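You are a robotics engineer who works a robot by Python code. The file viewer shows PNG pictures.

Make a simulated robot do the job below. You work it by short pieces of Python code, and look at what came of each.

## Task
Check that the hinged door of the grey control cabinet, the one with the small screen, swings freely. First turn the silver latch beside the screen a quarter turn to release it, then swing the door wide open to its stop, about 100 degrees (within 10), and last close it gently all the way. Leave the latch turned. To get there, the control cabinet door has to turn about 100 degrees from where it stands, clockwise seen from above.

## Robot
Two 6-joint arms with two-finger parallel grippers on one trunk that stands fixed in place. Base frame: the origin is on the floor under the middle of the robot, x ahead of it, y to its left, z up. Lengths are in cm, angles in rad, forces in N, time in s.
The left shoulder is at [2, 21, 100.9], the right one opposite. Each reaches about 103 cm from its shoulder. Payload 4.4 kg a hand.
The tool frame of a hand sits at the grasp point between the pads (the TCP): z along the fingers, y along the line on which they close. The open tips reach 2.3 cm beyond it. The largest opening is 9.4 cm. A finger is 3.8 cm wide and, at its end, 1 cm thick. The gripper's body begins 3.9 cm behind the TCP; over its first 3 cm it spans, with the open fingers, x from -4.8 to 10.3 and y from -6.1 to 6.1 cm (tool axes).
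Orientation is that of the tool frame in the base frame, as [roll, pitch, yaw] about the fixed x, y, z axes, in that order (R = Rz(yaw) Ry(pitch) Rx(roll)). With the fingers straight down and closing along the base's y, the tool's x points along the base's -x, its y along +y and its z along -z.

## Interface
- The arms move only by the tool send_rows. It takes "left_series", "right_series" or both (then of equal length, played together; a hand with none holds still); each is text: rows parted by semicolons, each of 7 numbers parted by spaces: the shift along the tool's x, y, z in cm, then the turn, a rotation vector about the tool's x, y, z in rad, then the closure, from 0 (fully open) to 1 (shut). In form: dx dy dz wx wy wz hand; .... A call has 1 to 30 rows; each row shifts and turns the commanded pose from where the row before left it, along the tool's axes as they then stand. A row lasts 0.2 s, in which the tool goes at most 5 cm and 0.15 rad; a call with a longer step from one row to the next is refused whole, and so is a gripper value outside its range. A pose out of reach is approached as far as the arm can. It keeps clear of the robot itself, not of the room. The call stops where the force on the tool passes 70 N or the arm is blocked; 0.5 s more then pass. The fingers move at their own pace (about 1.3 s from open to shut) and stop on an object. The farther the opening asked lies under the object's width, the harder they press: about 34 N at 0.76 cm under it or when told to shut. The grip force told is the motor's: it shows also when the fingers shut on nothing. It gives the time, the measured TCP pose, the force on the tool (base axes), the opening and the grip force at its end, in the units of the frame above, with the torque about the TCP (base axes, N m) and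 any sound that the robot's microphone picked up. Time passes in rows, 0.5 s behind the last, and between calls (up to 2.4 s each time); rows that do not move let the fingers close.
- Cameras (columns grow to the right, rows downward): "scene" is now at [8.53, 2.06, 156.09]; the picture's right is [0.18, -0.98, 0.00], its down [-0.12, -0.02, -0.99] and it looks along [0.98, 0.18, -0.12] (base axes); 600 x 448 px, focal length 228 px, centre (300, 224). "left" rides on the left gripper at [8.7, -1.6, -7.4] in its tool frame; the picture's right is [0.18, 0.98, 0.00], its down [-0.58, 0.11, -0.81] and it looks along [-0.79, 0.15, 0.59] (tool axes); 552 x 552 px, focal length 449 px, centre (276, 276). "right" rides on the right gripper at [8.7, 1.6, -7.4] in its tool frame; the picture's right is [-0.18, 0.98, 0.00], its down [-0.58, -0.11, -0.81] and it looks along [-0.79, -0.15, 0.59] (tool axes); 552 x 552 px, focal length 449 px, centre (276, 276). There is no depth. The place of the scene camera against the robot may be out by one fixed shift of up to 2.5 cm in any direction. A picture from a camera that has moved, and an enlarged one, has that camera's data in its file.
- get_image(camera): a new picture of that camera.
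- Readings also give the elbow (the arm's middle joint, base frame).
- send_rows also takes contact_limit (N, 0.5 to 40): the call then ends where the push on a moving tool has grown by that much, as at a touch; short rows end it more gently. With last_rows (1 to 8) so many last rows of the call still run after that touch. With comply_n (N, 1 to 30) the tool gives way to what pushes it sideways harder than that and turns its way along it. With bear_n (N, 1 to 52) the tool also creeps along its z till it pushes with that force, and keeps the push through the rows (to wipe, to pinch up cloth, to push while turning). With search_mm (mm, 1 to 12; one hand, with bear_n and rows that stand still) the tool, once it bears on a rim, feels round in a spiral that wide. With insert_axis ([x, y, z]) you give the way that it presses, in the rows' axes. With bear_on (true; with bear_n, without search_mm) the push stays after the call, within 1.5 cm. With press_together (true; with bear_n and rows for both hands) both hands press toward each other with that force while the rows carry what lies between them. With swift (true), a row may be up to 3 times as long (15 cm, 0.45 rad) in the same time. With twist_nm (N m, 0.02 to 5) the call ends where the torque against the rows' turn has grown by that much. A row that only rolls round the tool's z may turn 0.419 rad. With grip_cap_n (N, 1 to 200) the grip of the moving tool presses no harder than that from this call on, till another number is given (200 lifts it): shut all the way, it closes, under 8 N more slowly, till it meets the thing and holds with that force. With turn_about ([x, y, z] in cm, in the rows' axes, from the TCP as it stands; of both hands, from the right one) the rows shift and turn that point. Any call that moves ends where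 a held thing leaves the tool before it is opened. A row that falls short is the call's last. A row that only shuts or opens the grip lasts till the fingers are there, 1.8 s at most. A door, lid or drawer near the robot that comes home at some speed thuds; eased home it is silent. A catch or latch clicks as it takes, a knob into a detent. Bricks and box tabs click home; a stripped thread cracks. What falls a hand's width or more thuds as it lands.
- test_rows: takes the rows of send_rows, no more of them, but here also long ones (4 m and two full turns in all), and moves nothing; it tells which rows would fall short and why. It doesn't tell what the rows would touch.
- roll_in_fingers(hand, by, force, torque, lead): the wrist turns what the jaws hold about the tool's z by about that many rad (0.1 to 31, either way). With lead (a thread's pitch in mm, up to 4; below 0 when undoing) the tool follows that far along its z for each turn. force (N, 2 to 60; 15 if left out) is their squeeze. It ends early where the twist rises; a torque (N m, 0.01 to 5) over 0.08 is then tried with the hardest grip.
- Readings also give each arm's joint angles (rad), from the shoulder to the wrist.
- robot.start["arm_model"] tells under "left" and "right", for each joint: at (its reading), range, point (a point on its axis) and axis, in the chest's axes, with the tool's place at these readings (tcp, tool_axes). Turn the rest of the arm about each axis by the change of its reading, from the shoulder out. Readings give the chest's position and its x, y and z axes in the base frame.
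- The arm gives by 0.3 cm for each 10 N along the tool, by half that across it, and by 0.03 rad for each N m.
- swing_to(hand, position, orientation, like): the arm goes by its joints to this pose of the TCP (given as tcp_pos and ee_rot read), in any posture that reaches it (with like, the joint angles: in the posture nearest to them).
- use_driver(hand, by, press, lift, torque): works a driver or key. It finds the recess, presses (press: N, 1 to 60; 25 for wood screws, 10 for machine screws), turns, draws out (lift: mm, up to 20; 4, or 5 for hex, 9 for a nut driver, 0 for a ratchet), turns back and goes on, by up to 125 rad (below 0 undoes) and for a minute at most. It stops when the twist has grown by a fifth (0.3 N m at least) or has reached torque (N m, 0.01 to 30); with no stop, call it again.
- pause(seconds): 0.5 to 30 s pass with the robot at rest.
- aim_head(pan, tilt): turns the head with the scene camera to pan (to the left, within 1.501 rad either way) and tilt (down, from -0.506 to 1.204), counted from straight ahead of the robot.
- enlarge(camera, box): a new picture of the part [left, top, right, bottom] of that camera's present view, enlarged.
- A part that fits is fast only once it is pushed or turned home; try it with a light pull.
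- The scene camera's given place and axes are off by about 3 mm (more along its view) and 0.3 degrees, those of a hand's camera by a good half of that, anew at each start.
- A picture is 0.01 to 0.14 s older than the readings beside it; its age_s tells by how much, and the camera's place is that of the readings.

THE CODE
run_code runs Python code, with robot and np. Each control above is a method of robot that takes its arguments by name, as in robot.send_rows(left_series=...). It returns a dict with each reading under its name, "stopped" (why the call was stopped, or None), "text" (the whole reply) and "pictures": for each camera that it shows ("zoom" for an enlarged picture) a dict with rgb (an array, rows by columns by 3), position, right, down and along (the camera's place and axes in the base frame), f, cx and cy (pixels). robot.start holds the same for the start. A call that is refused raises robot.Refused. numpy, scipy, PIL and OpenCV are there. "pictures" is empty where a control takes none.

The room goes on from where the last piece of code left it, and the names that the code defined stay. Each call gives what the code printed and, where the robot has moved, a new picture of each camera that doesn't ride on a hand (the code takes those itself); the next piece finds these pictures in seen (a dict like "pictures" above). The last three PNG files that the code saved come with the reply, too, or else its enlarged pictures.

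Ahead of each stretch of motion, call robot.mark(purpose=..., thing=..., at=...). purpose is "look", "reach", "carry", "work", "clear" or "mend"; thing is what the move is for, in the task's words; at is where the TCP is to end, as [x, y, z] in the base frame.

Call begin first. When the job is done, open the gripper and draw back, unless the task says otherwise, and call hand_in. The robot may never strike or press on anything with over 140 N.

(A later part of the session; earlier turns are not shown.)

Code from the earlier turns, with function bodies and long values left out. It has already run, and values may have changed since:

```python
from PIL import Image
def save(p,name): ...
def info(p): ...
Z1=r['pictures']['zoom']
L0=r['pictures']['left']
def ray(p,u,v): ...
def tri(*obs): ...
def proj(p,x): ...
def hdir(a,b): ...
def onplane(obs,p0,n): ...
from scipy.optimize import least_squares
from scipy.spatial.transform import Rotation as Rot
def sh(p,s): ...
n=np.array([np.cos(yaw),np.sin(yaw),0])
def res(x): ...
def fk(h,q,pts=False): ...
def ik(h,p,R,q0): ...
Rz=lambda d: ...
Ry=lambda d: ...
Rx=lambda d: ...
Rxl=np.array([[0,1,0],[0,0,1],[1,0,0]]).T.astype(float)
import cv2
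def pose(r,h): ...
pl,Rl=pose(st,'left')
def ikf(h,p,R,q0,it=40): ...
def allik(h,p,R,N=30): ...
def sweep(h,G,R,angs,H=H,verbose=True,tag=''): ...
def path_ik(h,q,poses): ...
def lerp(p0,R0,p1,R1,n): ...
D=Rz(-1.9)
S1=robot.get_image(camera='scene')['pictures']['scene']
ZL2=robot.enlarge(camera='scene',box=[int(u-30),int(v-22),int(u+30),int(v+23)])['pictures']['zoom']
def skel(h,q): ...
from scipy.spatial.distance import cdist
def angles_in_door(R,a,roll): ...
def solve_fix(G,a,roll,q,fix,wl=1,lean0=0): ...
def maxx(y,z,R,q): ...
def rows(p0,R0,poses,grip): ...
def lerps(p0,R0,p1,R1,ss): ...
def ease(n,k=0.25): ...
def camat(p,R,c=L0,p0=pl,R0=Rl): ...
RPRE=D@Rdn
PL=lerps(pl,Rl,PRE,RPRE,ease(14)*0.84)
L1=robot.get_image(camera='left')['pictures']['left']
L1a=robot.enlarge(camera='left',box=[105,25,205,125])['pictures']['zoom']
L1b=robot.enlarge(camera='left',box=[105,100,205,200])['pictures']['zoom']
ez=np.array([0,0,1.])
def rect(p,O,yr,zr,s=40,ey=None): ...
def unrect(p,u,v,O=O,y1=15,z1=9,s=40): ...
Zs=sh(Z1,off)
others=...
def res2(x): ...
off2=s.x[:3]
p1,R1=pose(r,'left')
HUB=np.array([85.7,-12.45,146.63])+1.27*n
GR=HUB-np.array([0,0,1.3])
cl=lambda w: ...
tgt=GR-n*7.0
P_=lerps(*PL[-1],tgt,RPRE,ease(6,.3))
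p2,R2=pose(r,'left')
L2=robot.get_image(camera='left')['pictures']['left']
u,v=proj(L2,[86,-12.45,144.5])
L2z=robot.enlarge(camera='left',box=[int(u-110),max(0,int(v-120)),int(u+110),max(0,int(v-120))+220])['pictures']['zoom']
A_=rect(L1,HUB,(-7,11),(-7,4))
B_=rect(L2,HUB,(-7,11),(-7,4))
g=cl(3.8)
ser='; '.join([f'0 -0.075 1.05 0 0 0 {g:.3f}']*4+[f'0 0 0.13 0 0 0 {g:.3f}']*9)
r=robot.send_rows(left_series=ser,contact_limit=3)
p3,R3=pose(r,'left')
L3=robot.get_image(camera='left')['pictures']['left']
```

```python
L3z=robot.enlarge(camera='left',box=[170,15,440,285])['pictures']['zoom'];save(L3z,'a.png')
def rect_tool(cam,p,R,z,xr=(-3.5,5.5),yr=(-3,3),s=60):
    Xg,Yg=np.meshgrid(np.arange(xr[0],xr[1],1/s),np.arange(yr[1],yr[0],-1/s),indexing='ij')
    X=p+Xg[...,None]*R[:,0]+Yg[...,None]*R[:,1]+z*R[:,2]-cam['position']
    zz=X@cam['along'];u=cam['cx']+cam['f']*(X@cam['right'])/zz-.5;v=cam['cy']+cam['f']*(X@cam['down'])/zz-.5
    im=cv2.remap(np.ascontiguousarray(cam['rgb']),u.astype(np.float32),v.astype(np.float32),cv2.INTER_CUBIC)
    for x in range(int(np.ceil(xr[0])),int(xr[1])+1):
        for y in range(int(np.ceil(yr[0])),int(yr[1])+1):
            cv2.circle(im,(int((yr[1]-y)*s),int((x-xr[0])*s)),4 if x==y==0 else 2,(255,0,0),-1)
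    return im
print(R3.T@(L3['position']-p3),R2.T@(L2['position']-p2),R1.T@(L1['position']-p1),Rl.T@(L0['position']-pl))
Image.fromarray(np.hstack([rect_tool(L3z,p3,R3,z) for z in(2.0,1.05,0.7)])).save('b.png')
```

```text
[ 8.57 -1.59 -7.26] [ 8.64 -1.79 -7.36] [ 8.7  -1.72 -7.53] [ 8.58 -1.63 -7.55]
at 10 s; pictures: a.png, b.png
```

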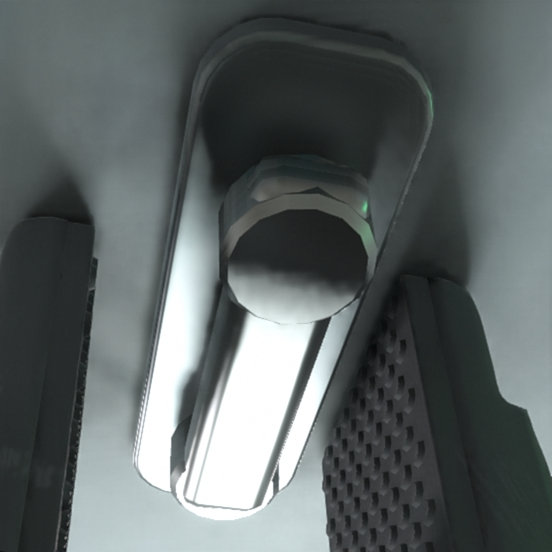

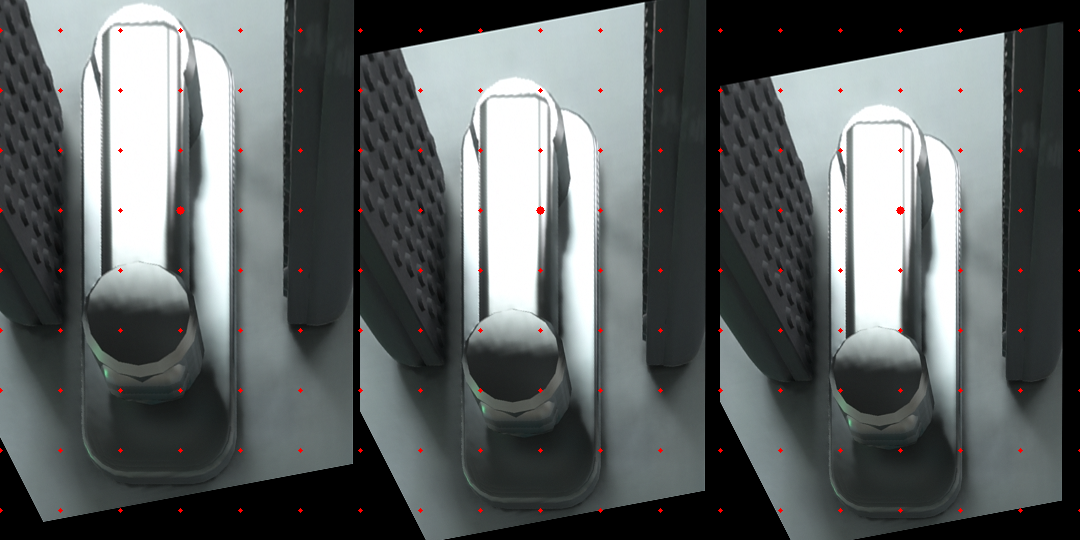

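```python
CO=np.array([8.62,-1.68,-7.42])
def state(r,name=None):
    p,R=pose(r,'left');c=robot.get_image(camera='left')['pictures']['left'];pc=c['position']-R@CO
    if name:save(c,name)
    print('t',r['time'],'p',p,'pc',pc,'F',r['left_contact_force'],'M',r['left_moment'],'w',r['left_gripper_width'],r['left_gripper_force'],'q',r['left_joint angles'],'stop',r['stopped'])
    for l in r['text'].split('\n'):
        if not l.startswith(('left_','right_','time','chest','head','left joints','right joints')):print('  >',l)
    return (p+pc)/2,R,c
ser=f'0 0.25 -0.55 0 0 0 {cl(3.3):.3f}; 0 0 0 0 0 0 {cl(3.3):.3f}; 0 0 0 0 0 0 1; 0 0 0 0 0 0 1'
r=robot.send_rows(left_series=ser)
p4,R4,L4=state(r,'a.png')
turn=[0.015]*3+[0.02]*3+[0.04,0.07]+[0.12]*10+[0.07,0.04,0.025,0.02]
print(sum(turn))
piv=np.array([-1.35,0,0])
PT=[(p4+R4@(piv-Rz(np.degrees(a))@piv),R4@Rz(np.degrees(a))) for a in np.cumsum(turn)]
print(robot.test_rows(left_series=rows(p4,R4,PT,1))['text'])
Image.fromarray(np.hstack([rect_tool(L4,p4,R4,z) for z in(2.2,1.55,1.2)])).save('b.png')
```

```text
t 11.3 p [ 84.36 -12.6  145.23] pc [ 84.42 -12.56 145.19] F [-0.2, -2.1, 0.3] M [0.01, -0.03, -0.09] w 1.56 34.6 q [-0.613, 1.016, 0.0, 0.606, -1.628, 0.583, 1.295] stop None
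1.57
every row is in reach
at 11 s; pictures: scene, a.png, b.png
```

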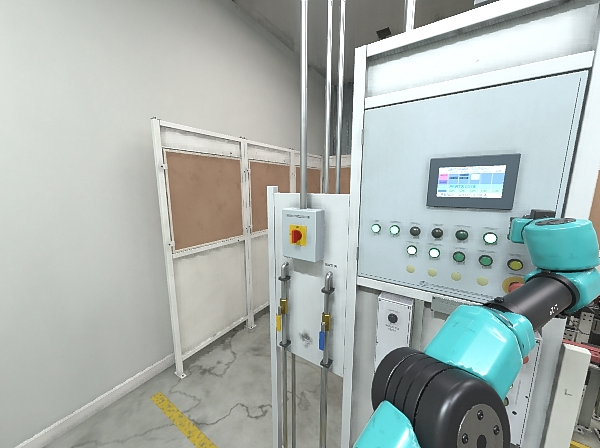

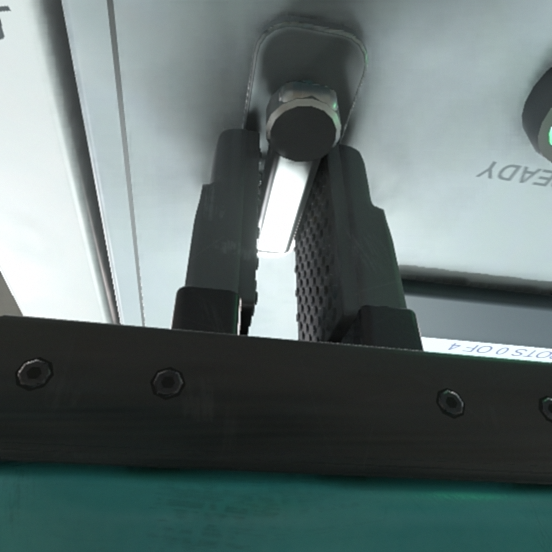

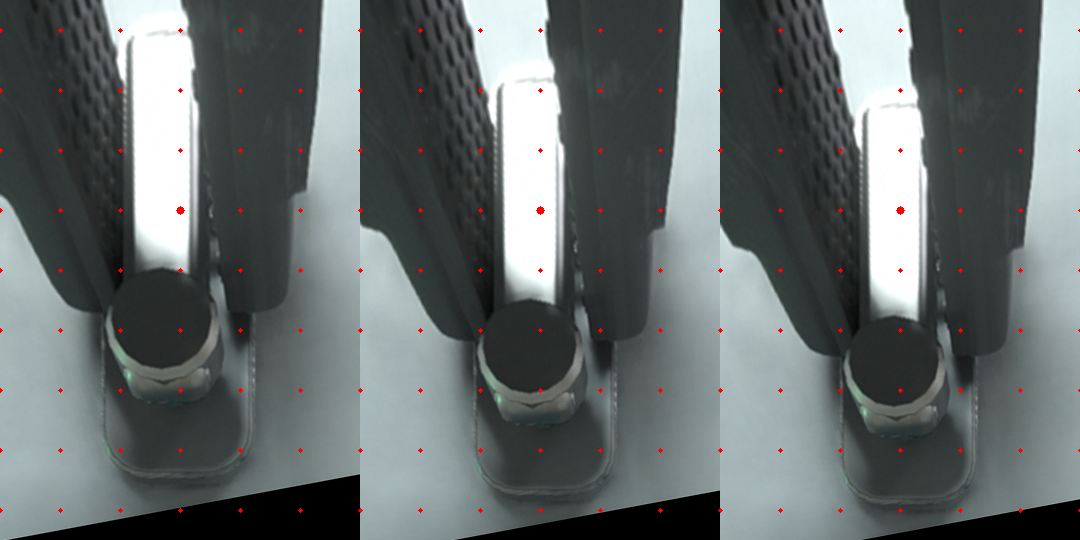

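```python
piv=np.array([-1.52,0,0])
turn=[0.025,0.025,0.02,0.02,0.02,0.025,0.04,0.07]+[0.118]*10+[0.07,0.04,0.02,0.015]
print(sum(turn))
PT=[(p4+R4@(piv-Rz(np.degrees(a))@piv),R4@Rz(np.degrees(a))) for a in np.cumsum(turn)]
robot.mark(purpose='work',thing='silver latch',at=[float(x) for x in PT[-1][0]])
r=robot.send_rows(left_series=rows(p4,R4,PT,1),twist_nm=0.5)
p5,R5,L5=state(r,'a.png');print(np.degrees(Rot.from_matrix(R4.T@R5).as_rotvec()))
```

```text
1.57
t 16.2 p [ 84.5  -11.11 146.59] pc [ 84.37 -11.19 146.66] F [-0.6, -7.0, -1.5] M [0.0, 0.12, -0.14] w 1.56 34.0 q [-0.611, 1.011, 0.0, 0.569, -1.553, 0.572, -0.36] stop None
[ 0.51 -0.28 90.02]
at 16 s; pictures: scene, a.png
```

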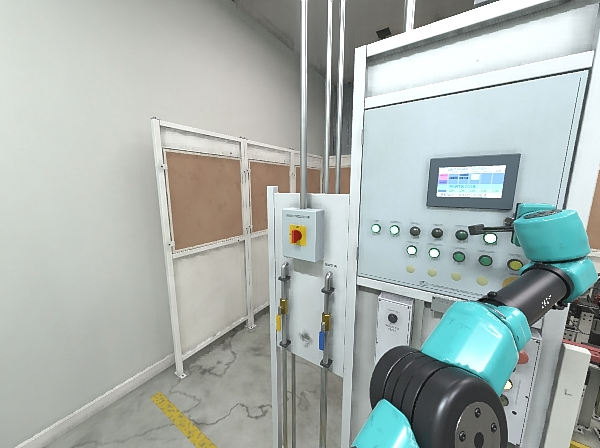

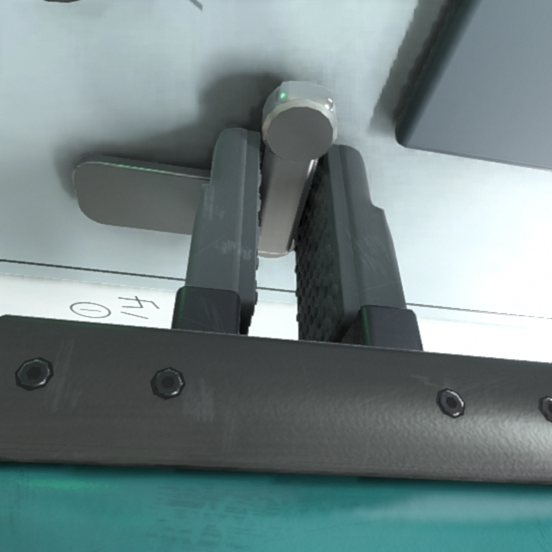

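```python
for q_,p_,R_ in(([-0.646,0.593,0,1.353,-1.639,0.684,1.51],p1,R1),([-0.62,0.824,0,0.979,-1.885,0.627,1.607],p2,R2),(r['left_joint angles'],p5,R5)):
    pp,RR=fk('left',q_);print(pp-p_,np.degrees(Rot.from_matrix(RR@R_.T).as_rotvec()))
q5_=np.array(r['left_joint angles'])
Rc=RPRE@Rz(np.degrees(1.57));pc=PT[-1][0].copy();print(pc)
H=np.array([88.45,31.1,0]);KP=np.array([-1.52,0,1.9])
K0=pc+Rc@KP+np.array([0,-0.1,0]);print(K0,np.linalg.norm((K0-H)[:2]))
Rc0=Rc.copy()
def doorpose(a,pitch,lean,out=0,dr=0,dz=0):
    Rd=Rz(-1.9-a)
    R=Rd@Rz(lean)@Ry(pitch)@D.T@Rc0
    K=H+Rz(-a)@(K0-H)+Rd@np.array([-out,-dr,dz])
    return K-R@KP,R
# pitch that keeps q5 fixed
def pitch_for(a,lean,q5,q):
    def f(x):
        qq=np.array([x[0],x[1],0,x[2],q5,x[3],x[4]]);p,R=doorpose(a,x[5],lean);pp,RR=fk('left',qq)
        return np.r_[pp-p,30*Rot.from_matrix(RR@R.T).as_rotvec()]
    return least_squares(f,q).x
x=np.array([-.6,1,.6,.5,-.3,0])
for a in range(0,70,5):
    x=pitch_for(a,0,-1.68,x);print(a,x)
for a in(85,90,95,100,105):
  for pitch in(0,10):
    for lean in range(0,30):
        q,e=ikf('left',*doorpose(a,pitch,lean),np.array([.4,.15,0,1.5,-1.95,-1.9,-.2]))
        if e<0.05 and q[5]>-1.98:print(a,pitch,lean,q);break
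```

```text
[-0.15 -0.11  0.04] [-0.01  0.04 -0.21]
[0.02 0.09 0.14] [-0.09 -0.03  0.19]
[-0.05 -0.03 -0.07] [-0.04  0.05  0.07]
[ 84.44 -11.06 146.73]
[ 86.29 -12.74 146.73] 43.89559025299421
0 [-0.6   1.    0.61  0.56 -0.24 -2.13]
5 [-0.61  0.82  0.92  0.52 -0.17  2.93]
10 [-0.62  0.69  1.12  0.45 -0.14  5.76]
15 [-0.61  0.58  1.28  0.37 -0.14  7.66]
20 [-0.61  0.48  1.41  0.29 -0.14  8.9 ]
25 [-0.59  0.39  1.52  0.19 -0.15  9.58]
30 [-0.57  0.3   1.62  0.09 -0.17  9.73]
35 [-0.54  0.22  1.71 -0.02 -0.2   9.33]
40 [-0.5   0.15  1.78 -0.15 -0.23  8.39]
45 [-0.44  0.08  1.84 -0.3  -0.26  6.9 ]
50 [-0.37  0.02  1.89 -0.46 -0.29  4.87]
55 [-0.28 -0.02  1.93 -0.64 -0.32  2.33]
60 [-0.18 -0.05  1.95 -0.83 -0.34 -0.65]
65 [-0.08 -0.06  1.95 -1.03 -0.36 -3.99]
85 0 0 [ 0.3   0.05  0.    1.64 -1.95 -1.76 -0.22]
85 10 0 [ 0.29  0.05  0.    1.54 -2.11 -1.76 -0.16]
90 0 0 [ 0.36  0.11  0.    1.53 -1.97 -1.92 -0.2 ]
90 10 0 [ 0.36  0.12  0.    1.42 -2.12 -1.92 -0.17]
95 0 7 [ 0.44  0.14  0.    1.46 -1.96 -1.97 -0.19]
95 10 7 [ 0.43  0.15  0.    1.35 -2.11 -1.98 -0.16]
100 0 16 [ 0.51  0.17  0.    1.39 -1.95 -1.98 -0.17]
100 10 17 [ 0.5   0.17  0.    1.29 -2.09 -1.98 -0.14]
105 0 26 [ 0.57  0.2   0.    1.31 -1.92 -1.97 -0.14]
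105 10 27 [ 0.57  0.21  0.    1.2  -2.07 -1.97 -0.11]
at 16 s; pictures: none, as the robot has not moved
```

```python
from scipy.interpolate import PchipInterpolator
fp=PchipInterpolator([-5,0,2,5,10,15,20,25,30,35,40,45,50,55,60,66,120],[0,0,0,1.8,5.2,7.6,8.9,9.58,9.73,9.33,8.39,6.9,4.9,2.8,1.1,0,0])
fl=PchipInterpolator([-5,72,80,90,95,100,105],[0,0,1.5,7,11,16,25])
def arc(a,**k):
    pt=float(fp(a));ln=float(fl(a))
    return doorpose(a,pt,ln,out=0.008*pt,**k)
angs=np.arange(0,101,4.)
Q,E=path_ik('left',q5_,[arc(a) for a in np.arange(0,101,1.)]);print(Q[::5],E.max())
print(robot.test_rows(left_series=rows(pc,Rc,[arc(a) for a in angs[1:]],1))['text'])
print(robot.test_rows(left_series=rows(pc,Rc,[arc(a) for a in list(np.arange(7,100,7))+list(np.arange(91,-1,-7))],1))['text'])
robot.mark(purpose='work',thing='control cabinet door',at=[float(x) for x in arc(100)[0]])
PA=[arc(a) for a in(0.2,0.6,1.2,1.8,2.4,3,3.6,4.2)]
r=robot.send_rows(left_series=rows(pc,Rc,PA,1),contact_limit=20)
p6,R6,L6=state(r,'a.png');print(PA[-1][0])
```

```text
[[-0.62  1.03  0.    0.52 -1.52  0.58 -0.4 ]
 [-0.6   0.81  0.    0.93 -1.75  0.51 -0.11]
 [-0.61  0.69  0.    1.13 -1.72  0.45 -0.11]
 [-0.61  0.58  0.    1.28 -1.69  0.37 -0.13]
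 [-0.61  0.48  0.    1.41 -1.68  0.29 -0.14]
 [-0.59  0.39  0.    1.53 -1.68  0.19 -0.15]
 [-0.57  0.3   0.    1.62 -1.69  0.09 -0.16]
 [-0.54  0.22  0.    1.71 -1.69 -0.03 -0.19]
 [-0.5   0.15  0.    1.78 -1.68 -0.15 -0.23]
 [-0.44  0.08  0.    1.84 -1.68 -0.3  -0.26]
 [-0.37  0.02  0.    1.89 -1.68 -0.46 -0.29]
 [-0.28 -0.02  0.    1.92 -1.7  -0.64 -0.3 ]
 [-0.18 -0.05  0.    1.93 -1.73 -0.83 -0.3 ]
 [-0.07 -0.06  0.    1.92 -1.78 -1.02 -0.28]
 [ 0.04 -0.06  0.    1.87 -1.84 -1.21 -0.25]
 [ 0.14 -0.04  0.    1.82 -1.89 -1.4  -0.24]
 [ 0.23 -0.02  0.    1.75 -1.92 -1.56 -0.23]
 [ 0.31  0.02  0.    1.68 -1.94 -1.7  -0.22]
 [ 0.38  0.06  0.    1.59 -1.95 -1.81 -0.21]
 [ 0.45  0.11  0.    1.5  -1.96 -1.91 -0.19]
 [ 0.51  0.17  0.    1.39 -1.95 -1.98 -0.17]] 0.009992211508125187
every row is in reach
every row is in reach
t 18.3 p [ 81.4  -10.83 146.52] pc [ 81.38 -10.78 146.69] F [-0.1, -8.7, -1.7] M [-0.06, -0.36, -0.12] w 1.56 34.2 q [-0.595, 0.833, 0.0, 0.911, -1.782, 0.503, -0.089] stop None
[ 81.35 -10.75 146.77]
at 18 s; pictures: scene, a.png
```

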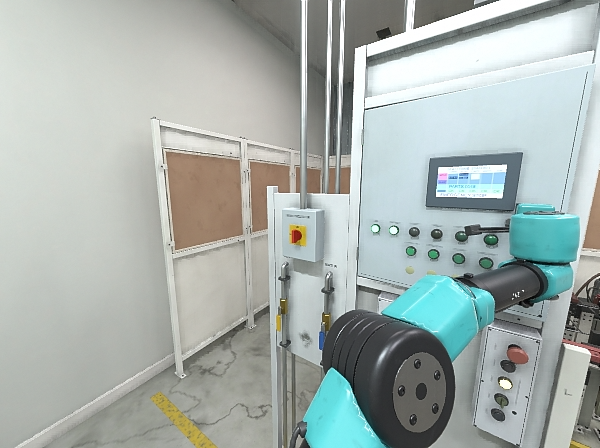

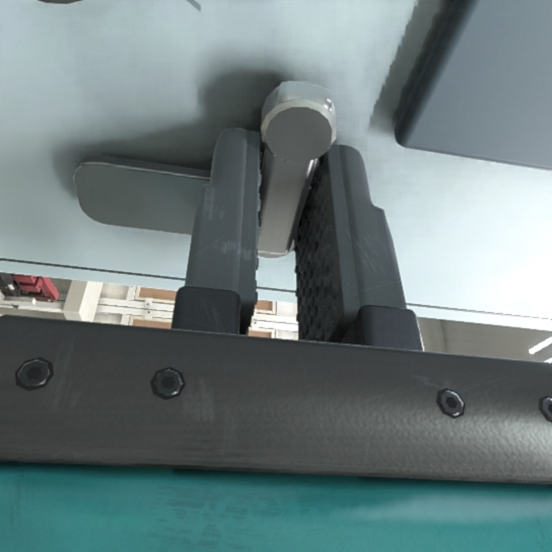

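```python
cur=PA[-1]
def go(poses,grip=1,**k):
    global cur,r
    r=robot.send_rows(left_series=rows(*cur,poses,grip),**k)
    out=state(r,'a.png');print('target',poses[-1][0],'rot err',np.degrees(Rot.from_matrix(out[1]@poses[-1][1].T).as_rotvec()))
    if r['stopped'] is None:cur=poses[-1]
    K=out[0]+out[1]@KP;v=K-H;v0=K0-H
    a=(np.degrees(np.arctan2(v0[1],v0[0])-np.arctan2(v[1],v[0]))+180)%360-180
    print('angle',round(a,1),'radius',np.linalg.norm(v[:2]).round(2),'F door(in,toHinge,up)',Rz(-1.9-a).T@r['left_contact_force'],'M',Rz(-1.9-a).T@r['left_moment'])
    return out
p7,R7,L7=go([arc(a,dr=0.13) for a in(5,6.5,8.5,10.5,12.5,14.5,16.5,18.5,20,21)])
```

```text
t 20.7 p [ 69.69  -7.03 146.97] pc [ 69.81  -7.1  146.84] F [-0.4, -2.8, -21.8] M [-0.07, -0.36, 0.01] w 1.65 34.0 q [-0.6, 0.464, 0.0, 1.435, -1.712, 0.265, -0.119] stop None
target [ 69.47  -7.02 147.03] rot err [ 0.4  -0.49 -0.07]
angle 20.7 radius 43.96 F door(in,toHinge,up) [  0.71  -2.74 -21.8 ] M [ 0.07 -0.36  0.01]
at 21 s; pictures: scene, a.png
```

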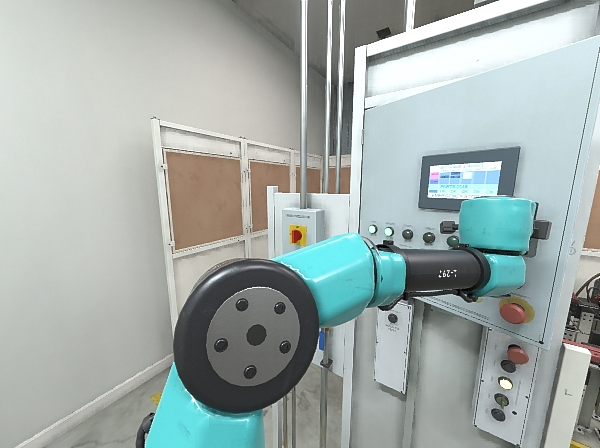

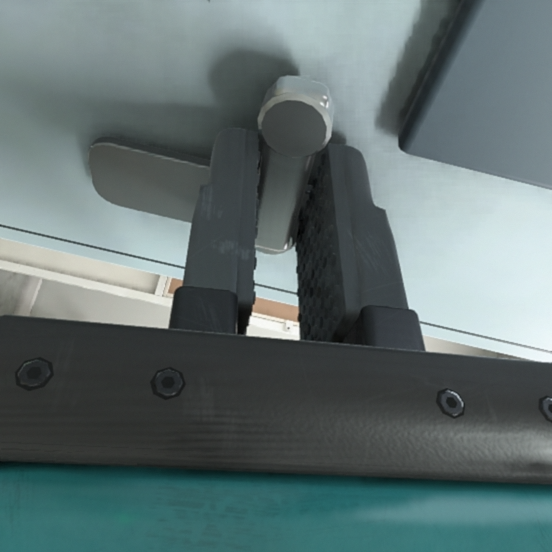

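```python
def toolcam(c,R):
    d=dict(c);d['position']=CO.copy()
    for k in('right','down','along'):d[k]=R.T@c[k]
    return d
TC=toolcam(L5,R5)
def ontool(u,v,z):return onplane((TC,u,v),[0,0,z],ez)
ref=dict(knob=ontool(300.5,131,1.2),scr=ontool(403,147,2.1),plate=ontool(76,192,2.5),bartop=ontool(273,252,1.35));print(ref)
def fitrel(obs,x0=None):
    def f(x):
        Rm=Rot.from_rotvec(x[3:]).as_matrix()
        return np.r_[np.concatenate([proj(TC,KP+x[:3]+Rm@(ref[k]-KP))-uv for k,uv in obs.items()]),(x[3:]-x0)*60]
    s=least_squares(f,np.r_[0,0,0,x0]);print('shift',s.x[:3],'rot',np.degrees(s.x[3:]),s.fun)
Rrel=R7.T@doorpose(20.7,0,0)[1];x0=Rot.from_matrix(Rrel).as_rotvec();print(np.degrees(x0))
fitrel(dict(knob=(295,127),scr=(405,152),plate=(91,171),bartop=(271,248)),x0)
z_=robot.enlarge(camera='left',box=[170,60,400,290])['pictures']['zoom'];save(z_,'b.png')
```

```text
{'knob': array([2.63, 0.01, 1.2 ]), 'scr': array([2.03, 2.89, 2.1 ]), 'plate': array([-1.58, -5.8 ,  2.5 ]), 'bartop': array([-1.87,  0.21,  1.35])}
[-8.78  0.32 -0.59]
shift [0.01 0.03 0.18] rot [-8.4   0.68 -0.66] [-0.14 -0.61 -0.12  0.73 -0.11  0.16  0.44 -0.22  0.39  0.37 -0.08]
at 21 s; pictures: b.png
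```

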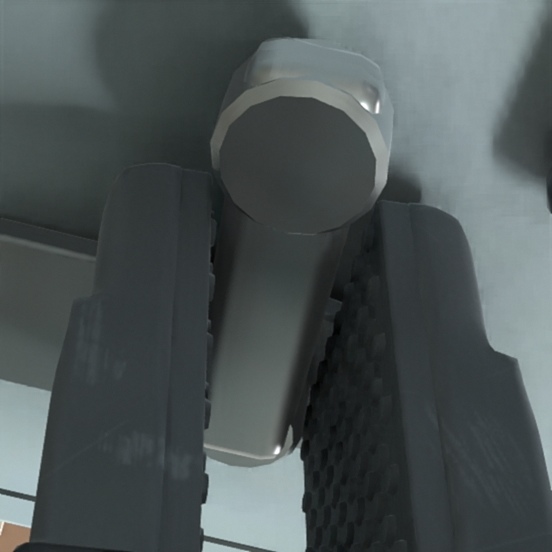

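```python
aa=[22,24,27,30,33,36,39,42,45,48,51,54,57,60,62,63]
PA=[arc(a,dr=0.15,dz=-0.25) for a in aa]
t=robot.test_rows(left_series=rows(*cur,PA,1))['text'];print(t)
if t.startswith('every'):
    p8,R8,L8=go(PA)
```

```text
every row is in reach
t 24.4 p [ 48.84  15.74 146.49] pc [ 48.83  15.83 146.7 ] F [-3.1, -2.1, -7.0] M [0.13, -0.01, -0.06] w 1.56 34.4 q [-0.101, -0.063, 0.0, 1.92, -1.784, -0.96, -0.278] stop None
target [ 48.84  15.42 146.49] rot err [ 0.6   0.04 -0.46]
angle 63.4 radius 43.92 F door(in,toHinge,up) [ 0.62 -3.69 -7.  ] M [ 0.06  0.11 -0.06]
at 24 s; pictures: scene, a.png
```

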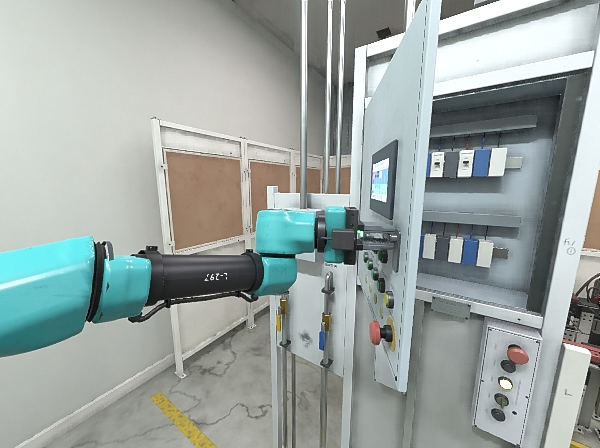

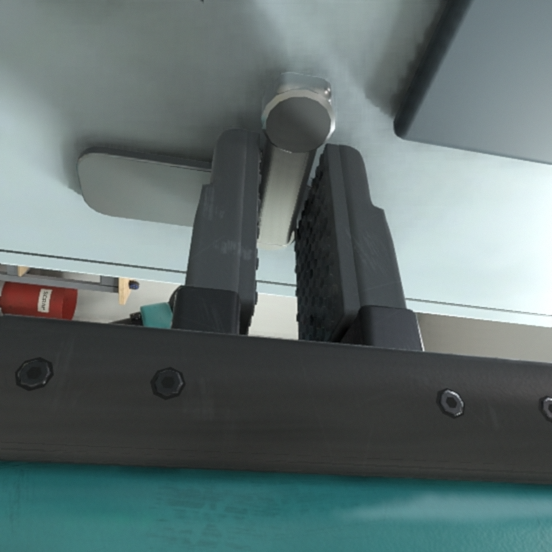

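```python
Rrel=R8.T@doorpose(63.2,0,0)[1];x0=Rot.from_matrix(Rrel).as_rotvec();print(np.degrees(x0))
fitrel(dict(knob=(298.5,123),scr=(401,138),plate=(78,179),bartop=(274,244)),x0)
z_=robot.enlarge(camera='left',box=[170,60,400,290])['pictures']['zoom'];save(z_,'b.png')
z_=robot.enlarge(camera='scene',box=[350,210,425,266])['pictures']['zoom'];save(z_,'c.png')
S=robot.get_image(camera='scene')['pictures']['scene']
for X in([86.85,-17.82,179.73],[86.85,-17.92,122.37]):
    print(proj(sh(S,off2),H+Rz(-63)@(np.array(X)-H)))
```

```text
[-0.93  0.26 -0.22]
shift [ 0.09 -0.03  0.31] rot [-1.02  1.13 -0.15] [ 0.05 -1.1   0.98  1.21  0.48  1.41 -1.75 -1.4  -0.1   0.91  0.07]
[429.42 -17.07]
[396.37 390.37]
at 24 s; pictures: b.png, c.png
```

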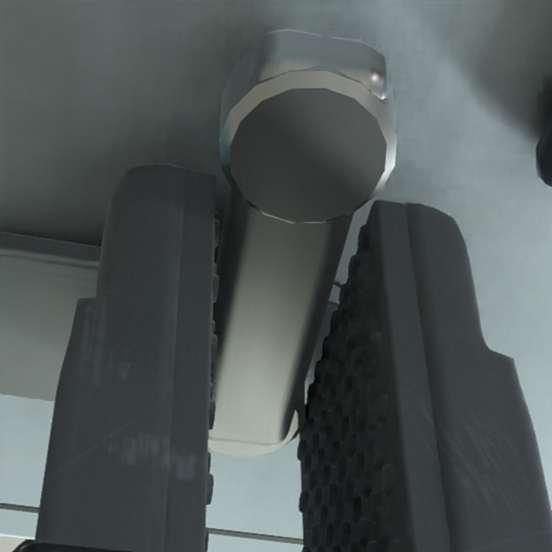

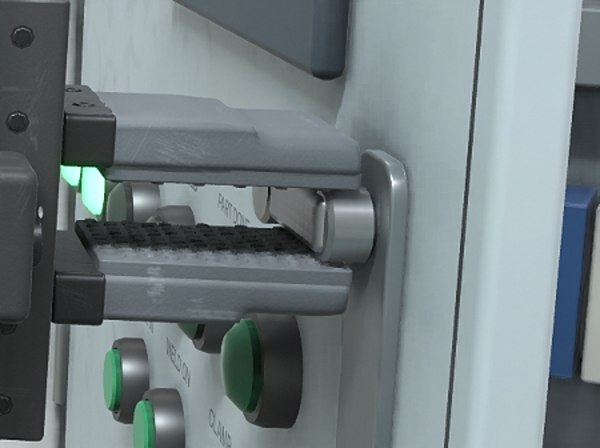

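```python
def arc2(a,out=0.3,dr=0.25,dz=-0.33):
    pt=float(fp(a));ln=float(fl(a))
    return doorpose(a,pt,ln,out=out,dr=dr,dz=dz)
PA=[arc2(a) for a in(64,66,69,72,75,78,81,84,86.5,88)]
PB=[arc2(a) for a in np.r_[np.arange(88.65,97.2,0.65),np.arange(97.5,103.1,0.4)]]
print(len(PB))
t=robot.test_rows(left_series=rows(*cur,PA+PB[::2],1))['text'];print(t)
if t.startswith('every'):
    p9,R9,L9=go(PA)
    if r['stopped'] is None and np.linalg.norm(r['left_contact_force'])<20 and r['left_gripper_width']>1.2:
        p10,R10,L10=go(PB,contact_limit=5)
```

```text
28
every row is in reach
t 26.8 p [ 45.85  34.36 146.54] pc [ 45.87  34.34 146.57] F [8.5, -0.6, 5.8] M [-0.01, 0.04, 0.07] w 1.56 33.9 q [0.37, 0.044, 0.0, 1.623, -1.951, -1.782, -0.222] stop None
target [ 45.63  34.07 146.4 ] rot err [ 0.03 -0.22  0.08]
angle 88.8 radius 43.93 F door(in,toHinge,up) [0.5  8.51 5.8 ] M [-0.04 -0.01  0.07]
t 30.0 p [ 46.41  40.28 146.6 ] pc [ 46.42  40.37 146.56] F [1.8, -0.6, -1.9] M [0.04, -0.06, 0.09] w 1.55 34.1 q [0.471, 0.124, 0.0, 1.473, -1.957, -1.93, -0.201] stop stopped in row 13 (left hand): the force on the tool changed by as much as was asked; the commanded pose now lies on the row's line, as far along as the tool got
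  > stopped in row 13 (left hand): the force on the tool changed by as much as was asked; the commanded pose now lies on the row's line, as far along as the tool got
target [ 47.31  45.24 146.4 ] rot err [ 0.05 -0.5  -1.69]
angle 96.6 radius 44.02 F door(in,toHinge,up) [ 0.33  1.87 -1.9 ] M [0.05 0.05 0.09]
at 30 s; pictures: scene, a.png
```

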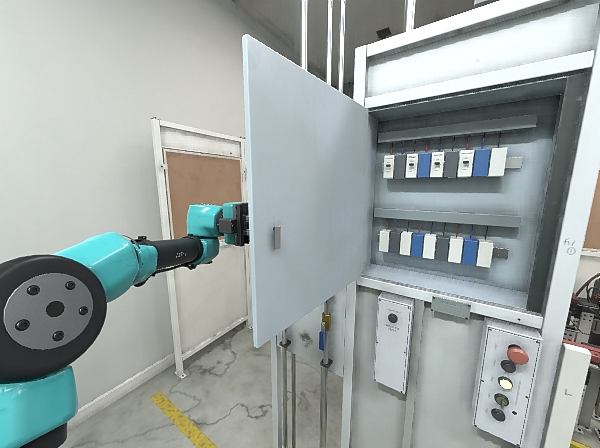

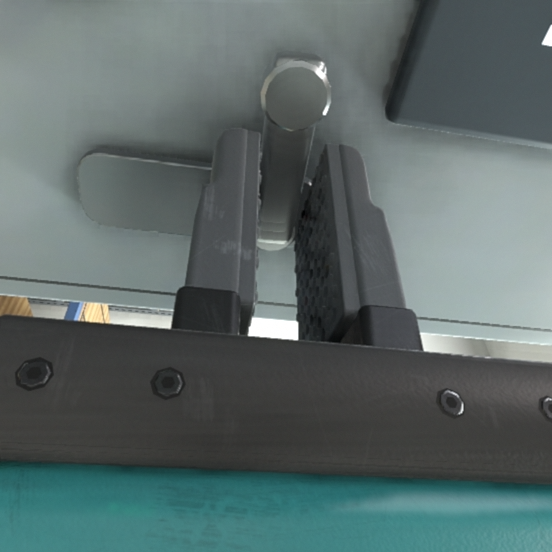

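```python
cur=arc2(96.2);print(cur[0],np.degrees(Rot.from_matrix(R10@cur[1].T).as_rotvec()))
PB=[arc2(a) for a in np.r_[96.6,97.1,97.6,98,np.arange(98.3,103.1,0.25)]]
p11,R11,L11=go(PB,contact_limit=7)
```

```text
[ 46.28  40.31 146.4 ] [ 0.05 -0.5   0.05]
t 33.4 p [ 47.02  43.1  146.64] pc [ 47.07  43.12 146.73] F [-0.8, -0.3, -4.9] M [-0.02, -0.05, -0.06] w 1.55 34.5 q [0.513, 0.171, 0.0, 1.386, -1.948, -1.99, -0.171] stop stopped in row 15 (left hand): the force on the tool changed by as much as was asked; the commanded pose now lies on the row's line, as far along as the tool got
  > stopped in row 15 (left hand): the force on the tool changed by as much as was asked; the commanded pose now lies on the row's line, as far along as the tool got
target [ 47.38  45.51 146.4 ] rot err [-0.05  0.01 -2.06]
angle 100.4 radius 43.94 F door(in,toHinge,up) [ 0.46 -0.72 -4.9 ] M [ 0.05 -0.01 -0.06]
at 33 s; pictures: scene, a.png
```

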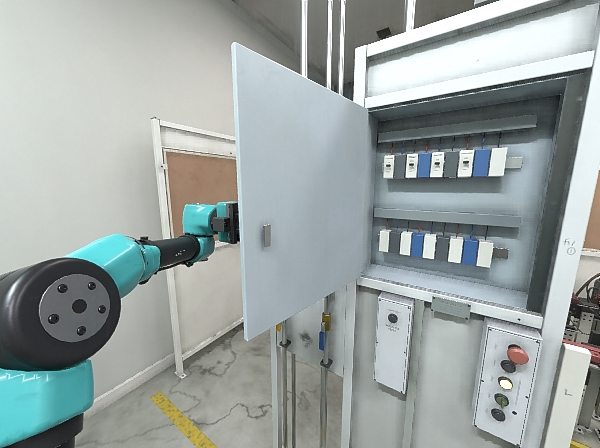

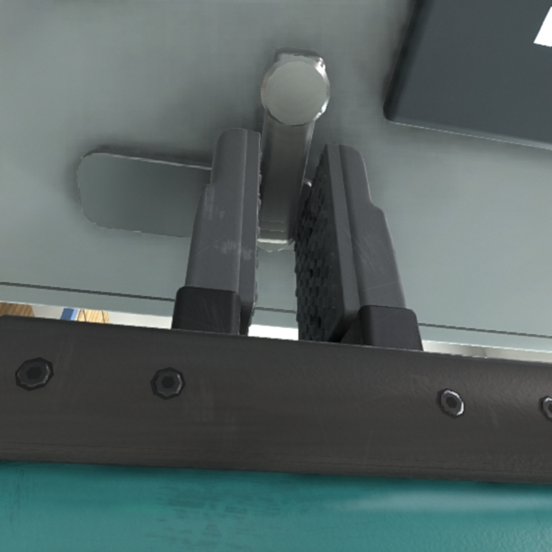

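```python
for a in(99.8,100,100.2):print(a,arc2(a)[0],np.degrees(Rot.from_matrix(R11@arc2(a)[1].T).as_rotvec()))
cur=arc2(100.0)
za=robot.enlarge(camera='scene',box=[215,305,290,361])['pictures']['zoom']
pp=(cur[0]+Rz(-101.9)@np.array([-0.25,0,0]),cur[1])
p12,R12,L12=go([pp,pp,pp])
zb=robot.enlarge(camera='scene',box=[215,305,290,361])['pictures']['zoom']
Image.fromarray(np.hstack([za['rgb'],zb['rgb']])).save('b.png')
for a in(99,100,101):print(a,proj(sh(zb,off2),H+Rz(-a)@(np.array([86.85,-17.92,122.37])-H)))
```

```text
99.8 [ 46.81  43.04 146.4 ] [-0.05  0.01 -0.09]
100 [ 46.85  43.19 146.4 ] [-0.05  0.01 -0.15]
100.2 [ 46.88  43.34 146.4 ] [-0.05  0.01 -0.21]
t 34.1 p [ 47.02  43.1  146.64] pc [ 47.07  43.12 146.73] F [-2.8, -8.4, -2.9] M [0.0, -0.06, -0.04] w 1.55 34.2 q [0.515, 0.171, 0.0, 1.386, -1.948, -1.99, -0.171] stop None
target [ 46.9   43.43 146.4 ] rot err [-0.05  0.01 -0.15]
angle 100.4 radius 43.94 F door(in,toHinge,up) [ 8.8  -0.95 -2.9 ] M [ 0.06  0.01 -0.04]
99 [243.84 274.55]
100 [226.06 260.46]
101 [209.14 246.43]
at 34 s; pictures: scene, a.png, b.png
```

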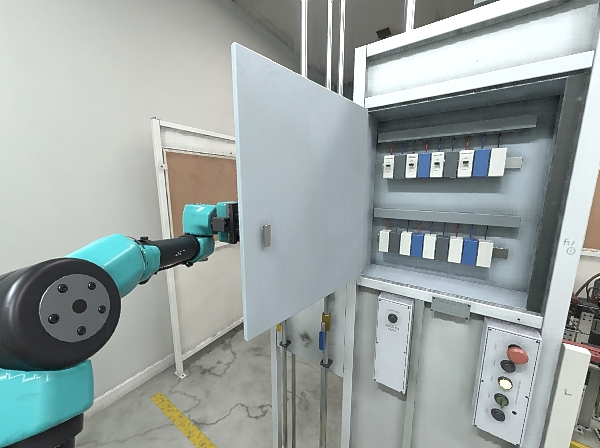

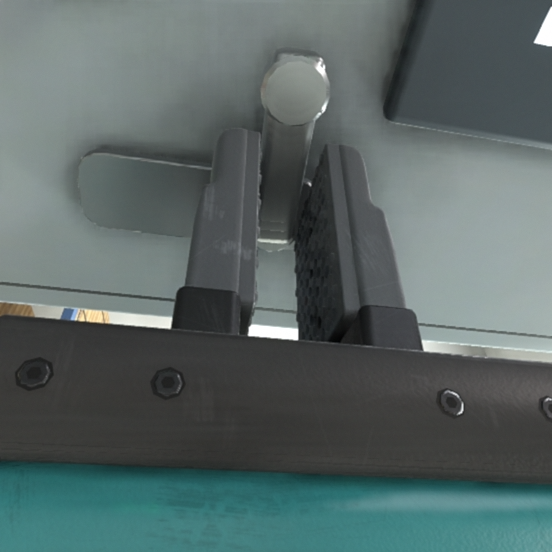

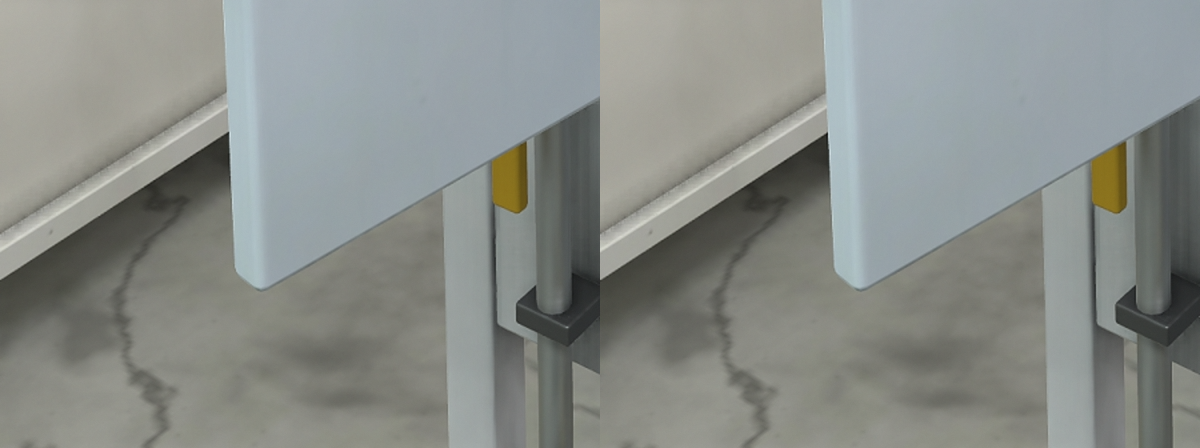

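```python
Rrel=R12.T@doorpose(100,0,0)[1];x0=Rot.from_matrix(Rrel).as_rotvec();print(np.degrees(x0))
fitrel(dict(knob=(295,93),scr=(391,121),plate=(78,184),bartop=(274,241)),x0)
aa=[99.5,98,95.5,92.5,89,85.5,82,78.5,75,71.5,68,64.5,61,57.5,54,51,48,45,42,39,36,33,30,27,24,22,21]
PA=[arc2(a,dr=float(np.interp(a,[21,63,100],[.17,.22,.25])),dz=float(np.interp(a,[21,35,65,85],[-.3,-.22,-.22,-.33]))) for a in aa]
t=robot.test_rows(left_series=rows(*cur,PA,1))['text'];print(t)
```

```text
[  0.06 -15.85   0.01]
shift [ 0.02 -0.06  0.4 ] rot [ -0.62 -14.36  -0.14] [ 1.08 -1.33  0.22  0.85  0.57  1.62 -2.2  -0.9  -0.71  1.56 -0.16]
every row is in reach
at 34 s; pictures: scene
```

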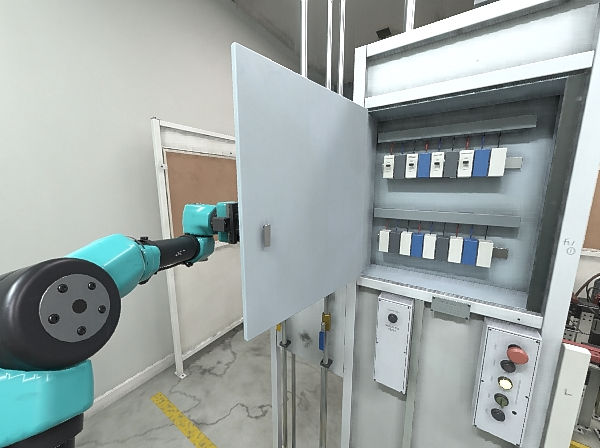

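```python
robot.mark(purpose='work',thing='control cabinet door',at=[float(x) for x in arc2(0)[0]])
def arc3(a):return arc2(a,dr=float(np.interp(a,[0,21,63,100],[.1,.17,.22,.25])),dz=float(np.interp(a,[0,6,21,35,65,85],[-.12,-.25,-.3,-.22,-.22,-.33])))
p13,R13,L13=go([arc3(a) for a in(99.5,98,95.5,92.5,89,85.5,82,78.5,75,71.5,68.5,66,64.5,64)])
z_=robot.enlarge(camera='scene',box=[345,210,420,266])['pictures']['zoom'];save(z_,'c.png')
```

```text
t 37.2 p [ 48.71  16.29 146.57] pc [ 48.66  16.39 146.67] F [-4.9, -2.4, -4.2] M [-0.11, -0.07, -0.01] w 1.56 34.0 q [-0.087, -0.065, 0.0, 1.927, -1.768, -0.991, -0.295] stop None
target [ 48.39  16.36 146.52] rot err [-0.19 -0.26 -0.32]
angle 64.2 radius 43.87 F door(in,toHinge,up) [ 0.21 -5.45 -4.2 ] M [ 0.02 -0.13 -0.01]
at 37 s; pictures: scene, a.png, c.png
```

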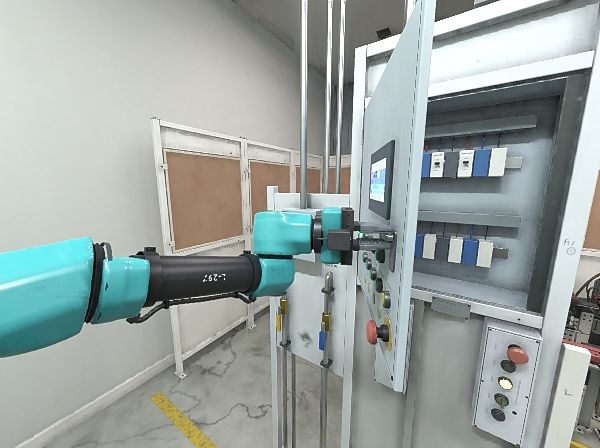

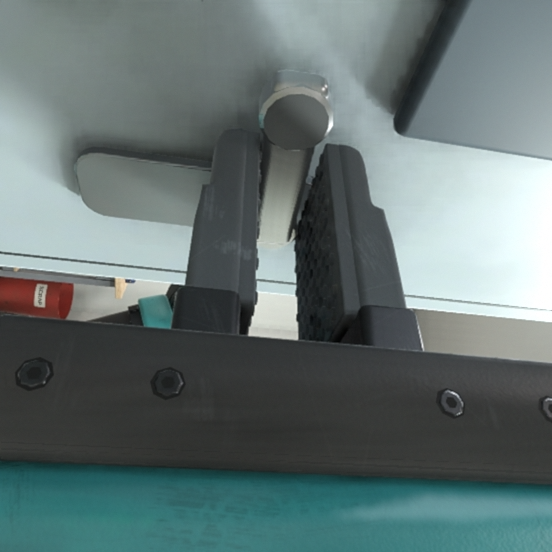

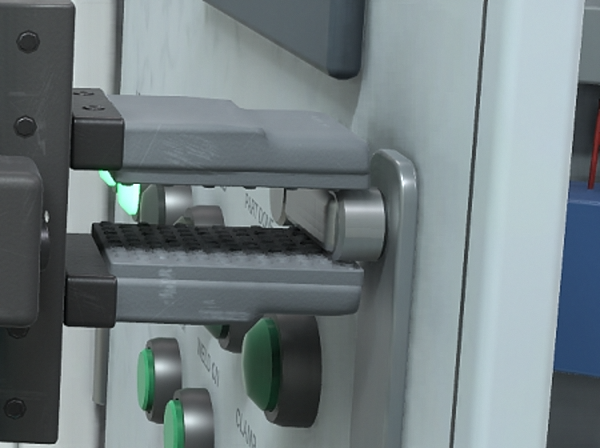

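```python
PA=[arc3(a) for a in(63,61,58,54.5,51,48,45,42,39,36,33,30,27,24,21,18,15,12.5,10,8,6.5,5.2,4.2,3.5)]
t=robot.test_rows(left_series=rows(*cur,PA,1))['text'];print(t)
if t.startswith('every'):
    p14,R14,L14=go(PA)
```

```text
every row is in reach
t 42.5 p [ 81.78 -11.08 146.6 ] pc [ 81.67 -10.9  146.71] F [-0.1, -3.6, -1.3] M [0.07, 0.15, -0.01] w 1.56 33.9 q [-0.602, 0.853, 0.0, 0.874, -1.745, 0.524, -0.124] stop None
target [ 81.56 -10.92 146.56] rot err [ 0.24  0.19 -0.15]
angle 3.7 radius 44.07 F door(in,toHinge,up) [ 0.25 -3.59 -1.3 ] M [ 0.06  0.16 -0.01]
at 43 s; pictures: scene, a.png
```

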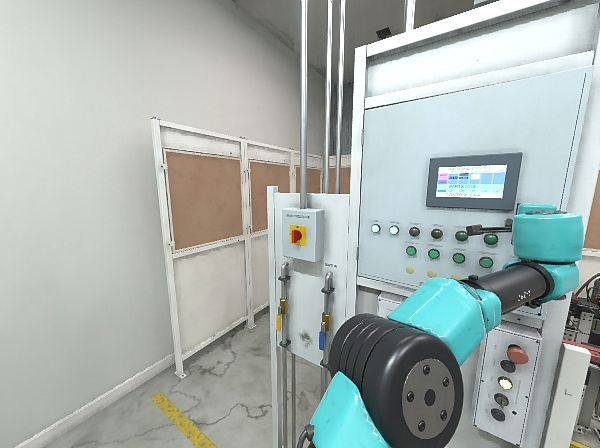

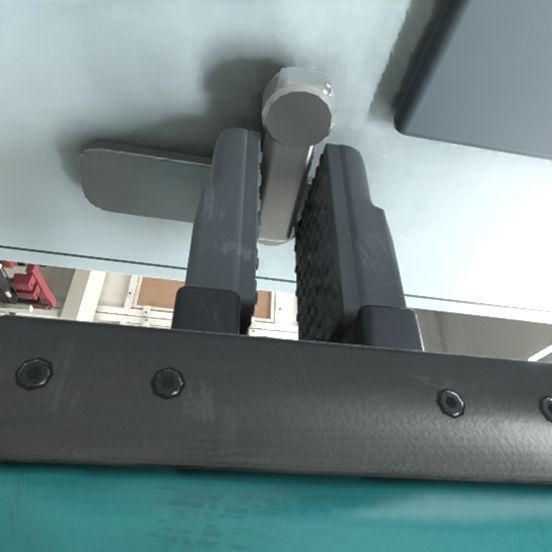

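```python
PA=[arc3(a) for a in(3,2.5,2.05,1.65,1.3,1.0,0.8,0.62,0.47,0.34,0.22,0.1,0,-0.1,-0.1,-0.1)]
t=robot.test_rows(left_series=rows(*cur,PA,1))['text'];print(t)
p15,R15,L15=go(PA,contact_limit=14)
S=robot.get_image(camera='scene')['pictures']['scene']
crop=lambda p:cv2.resize(np.ascontiguousarray(p['rgb'][50:110,540:600]),None,fx=8,fy=8,interpolation=cv2.INTER_CUBIC)
Image.fromarray(np.hstack([crop(S1),crop(S)])).save('b.png')
```

```text
every row is in reach
t 45.4 p [ 84.21 -11.3  146.6 ] pc [ 83.98 -11.19 146.64] F [-1.8, 0.1, -7.1] M [0.05, 0.05, -0.01] w 1.56 34.1 q [-0.613, 0.99, 0.0, 0.613, -1.578, 0.574, -0.332] stop stopped in row 12 (left hand): the force on the tool changed by as much as was asked; the commanded pose now lies on the row's line, as far along as the tool got
  > stopped in row 12 (left hand): the force on the tool changed by as much as was asked; the commanded pose now lies on the row's line, as far along as the tool got
target [ 84.21 -11.26 146.61] rot err [ 0.29  0.52 -0.77]
angle 0.5 radius 44.02 F door(in,toHinge,up) [-1.8   0.03 -7.1 ] M [ 0.05  0.05 -0.01]
at 45 s; pictures: scene, a.png, b.png
```

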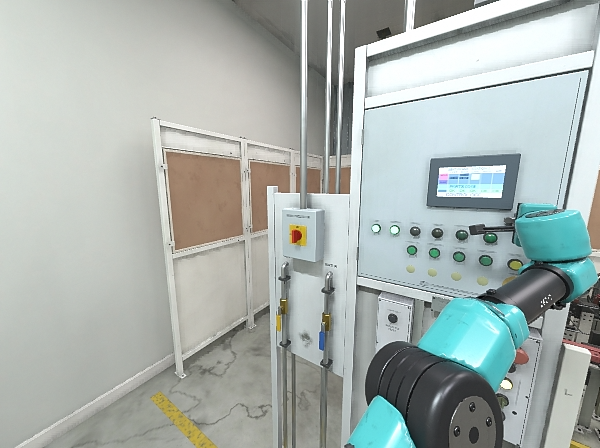

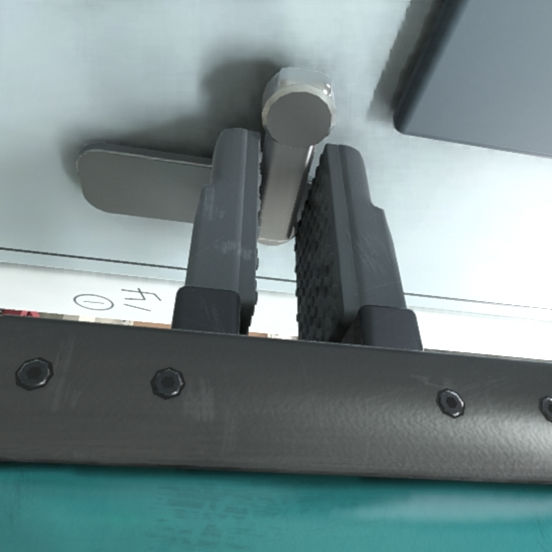

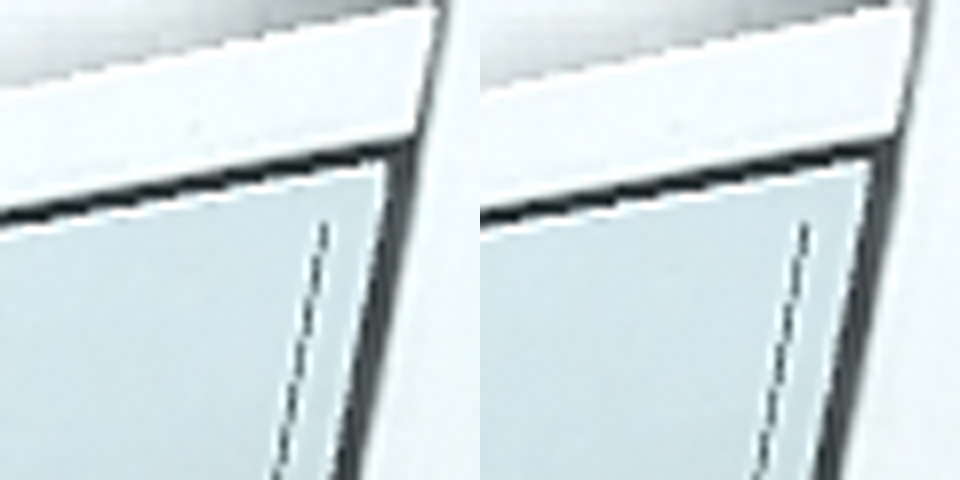

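```python
cur=arc3(0.15)
END=np.array([67,-2,130.]);REND=D@Ry(35)@Rxl
robot.mark(purpose='clear',thing='silver latch',at=[float(x) for x in END])
b=cur[0]-5*n
PA=[cur,(cur[0]-0.8*n,cur[1]),(cur[0]-2.6*n,cur[1]),(b,cur[1])]+lerps(b,cur[1],END,REND,[.12,.26,.41,.56,.71,.85,.95,1])
gr=[cl(3.6),cl(3.6),cl(4.2),cl(5.4),cl(6.8),cl(8.2)]+[0]*6
Q,E=path_ik('left',np.array(r['left_joint angles']),PA);print(Q[-1],E.max(),min(cdist(skel('left',q)[8:],skel('right',np.array(r['right_joint angles']))[8:]).min() for q in Q))
t=robot.test_rows(left_series=rows(*cur,PA,gr))['text'];print(t)
if t.startswith('every'):
    go(PA,gr)
    u,v=528.14,229.86
    z_=robot.enlarge(camera='scene',box=[int(u-30),int(v-22),int(u+30),int(v+23)])['pictures']['zoom']
    Image.fromarray(np.hstack([ZL2['rgb'],z_['rgb']])).save('b.png')
    Oh=np.array([85.6,-12.5,146.7])
    Image.fromarray(np.hstack([rect(sh(c,off2),Oh,(-3,6),(-6,3),s=60) for c in(ZL2,z_)])).save('c.png')
    save(robot.enlarge(camera='scene',box=[340,140,600,335])['pictures']['zoom'],'a.png')
```

```text
[-0.63  0.45  0.    1.69 -1.33  0.69 -0.19] 0.007645187669319242 24.761904095884773
every row is in reach
t 48.4 p [ 66.94  -1.96 130.06] pc [ 67.04  -1.91 130.1 ] F [0.2, 0.5, -0.6] M [0.01, 0.0, 0.02] w 9.43 0.1 q [-0.625, 0.452, 0.0, 1.698, -1.335, 0.684, -0.185] stop None
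target [ 67.  -2. 130.] rot err [-0.06 -0.09 -0.32]
angle 27.2 radius 39.96 F door(in,toHinge,up) [-0.07  0.53 -0.6 ] M [0.01 0.   0.02]
at 48 s; pictures: scene, b.png, c.png, a.png
```

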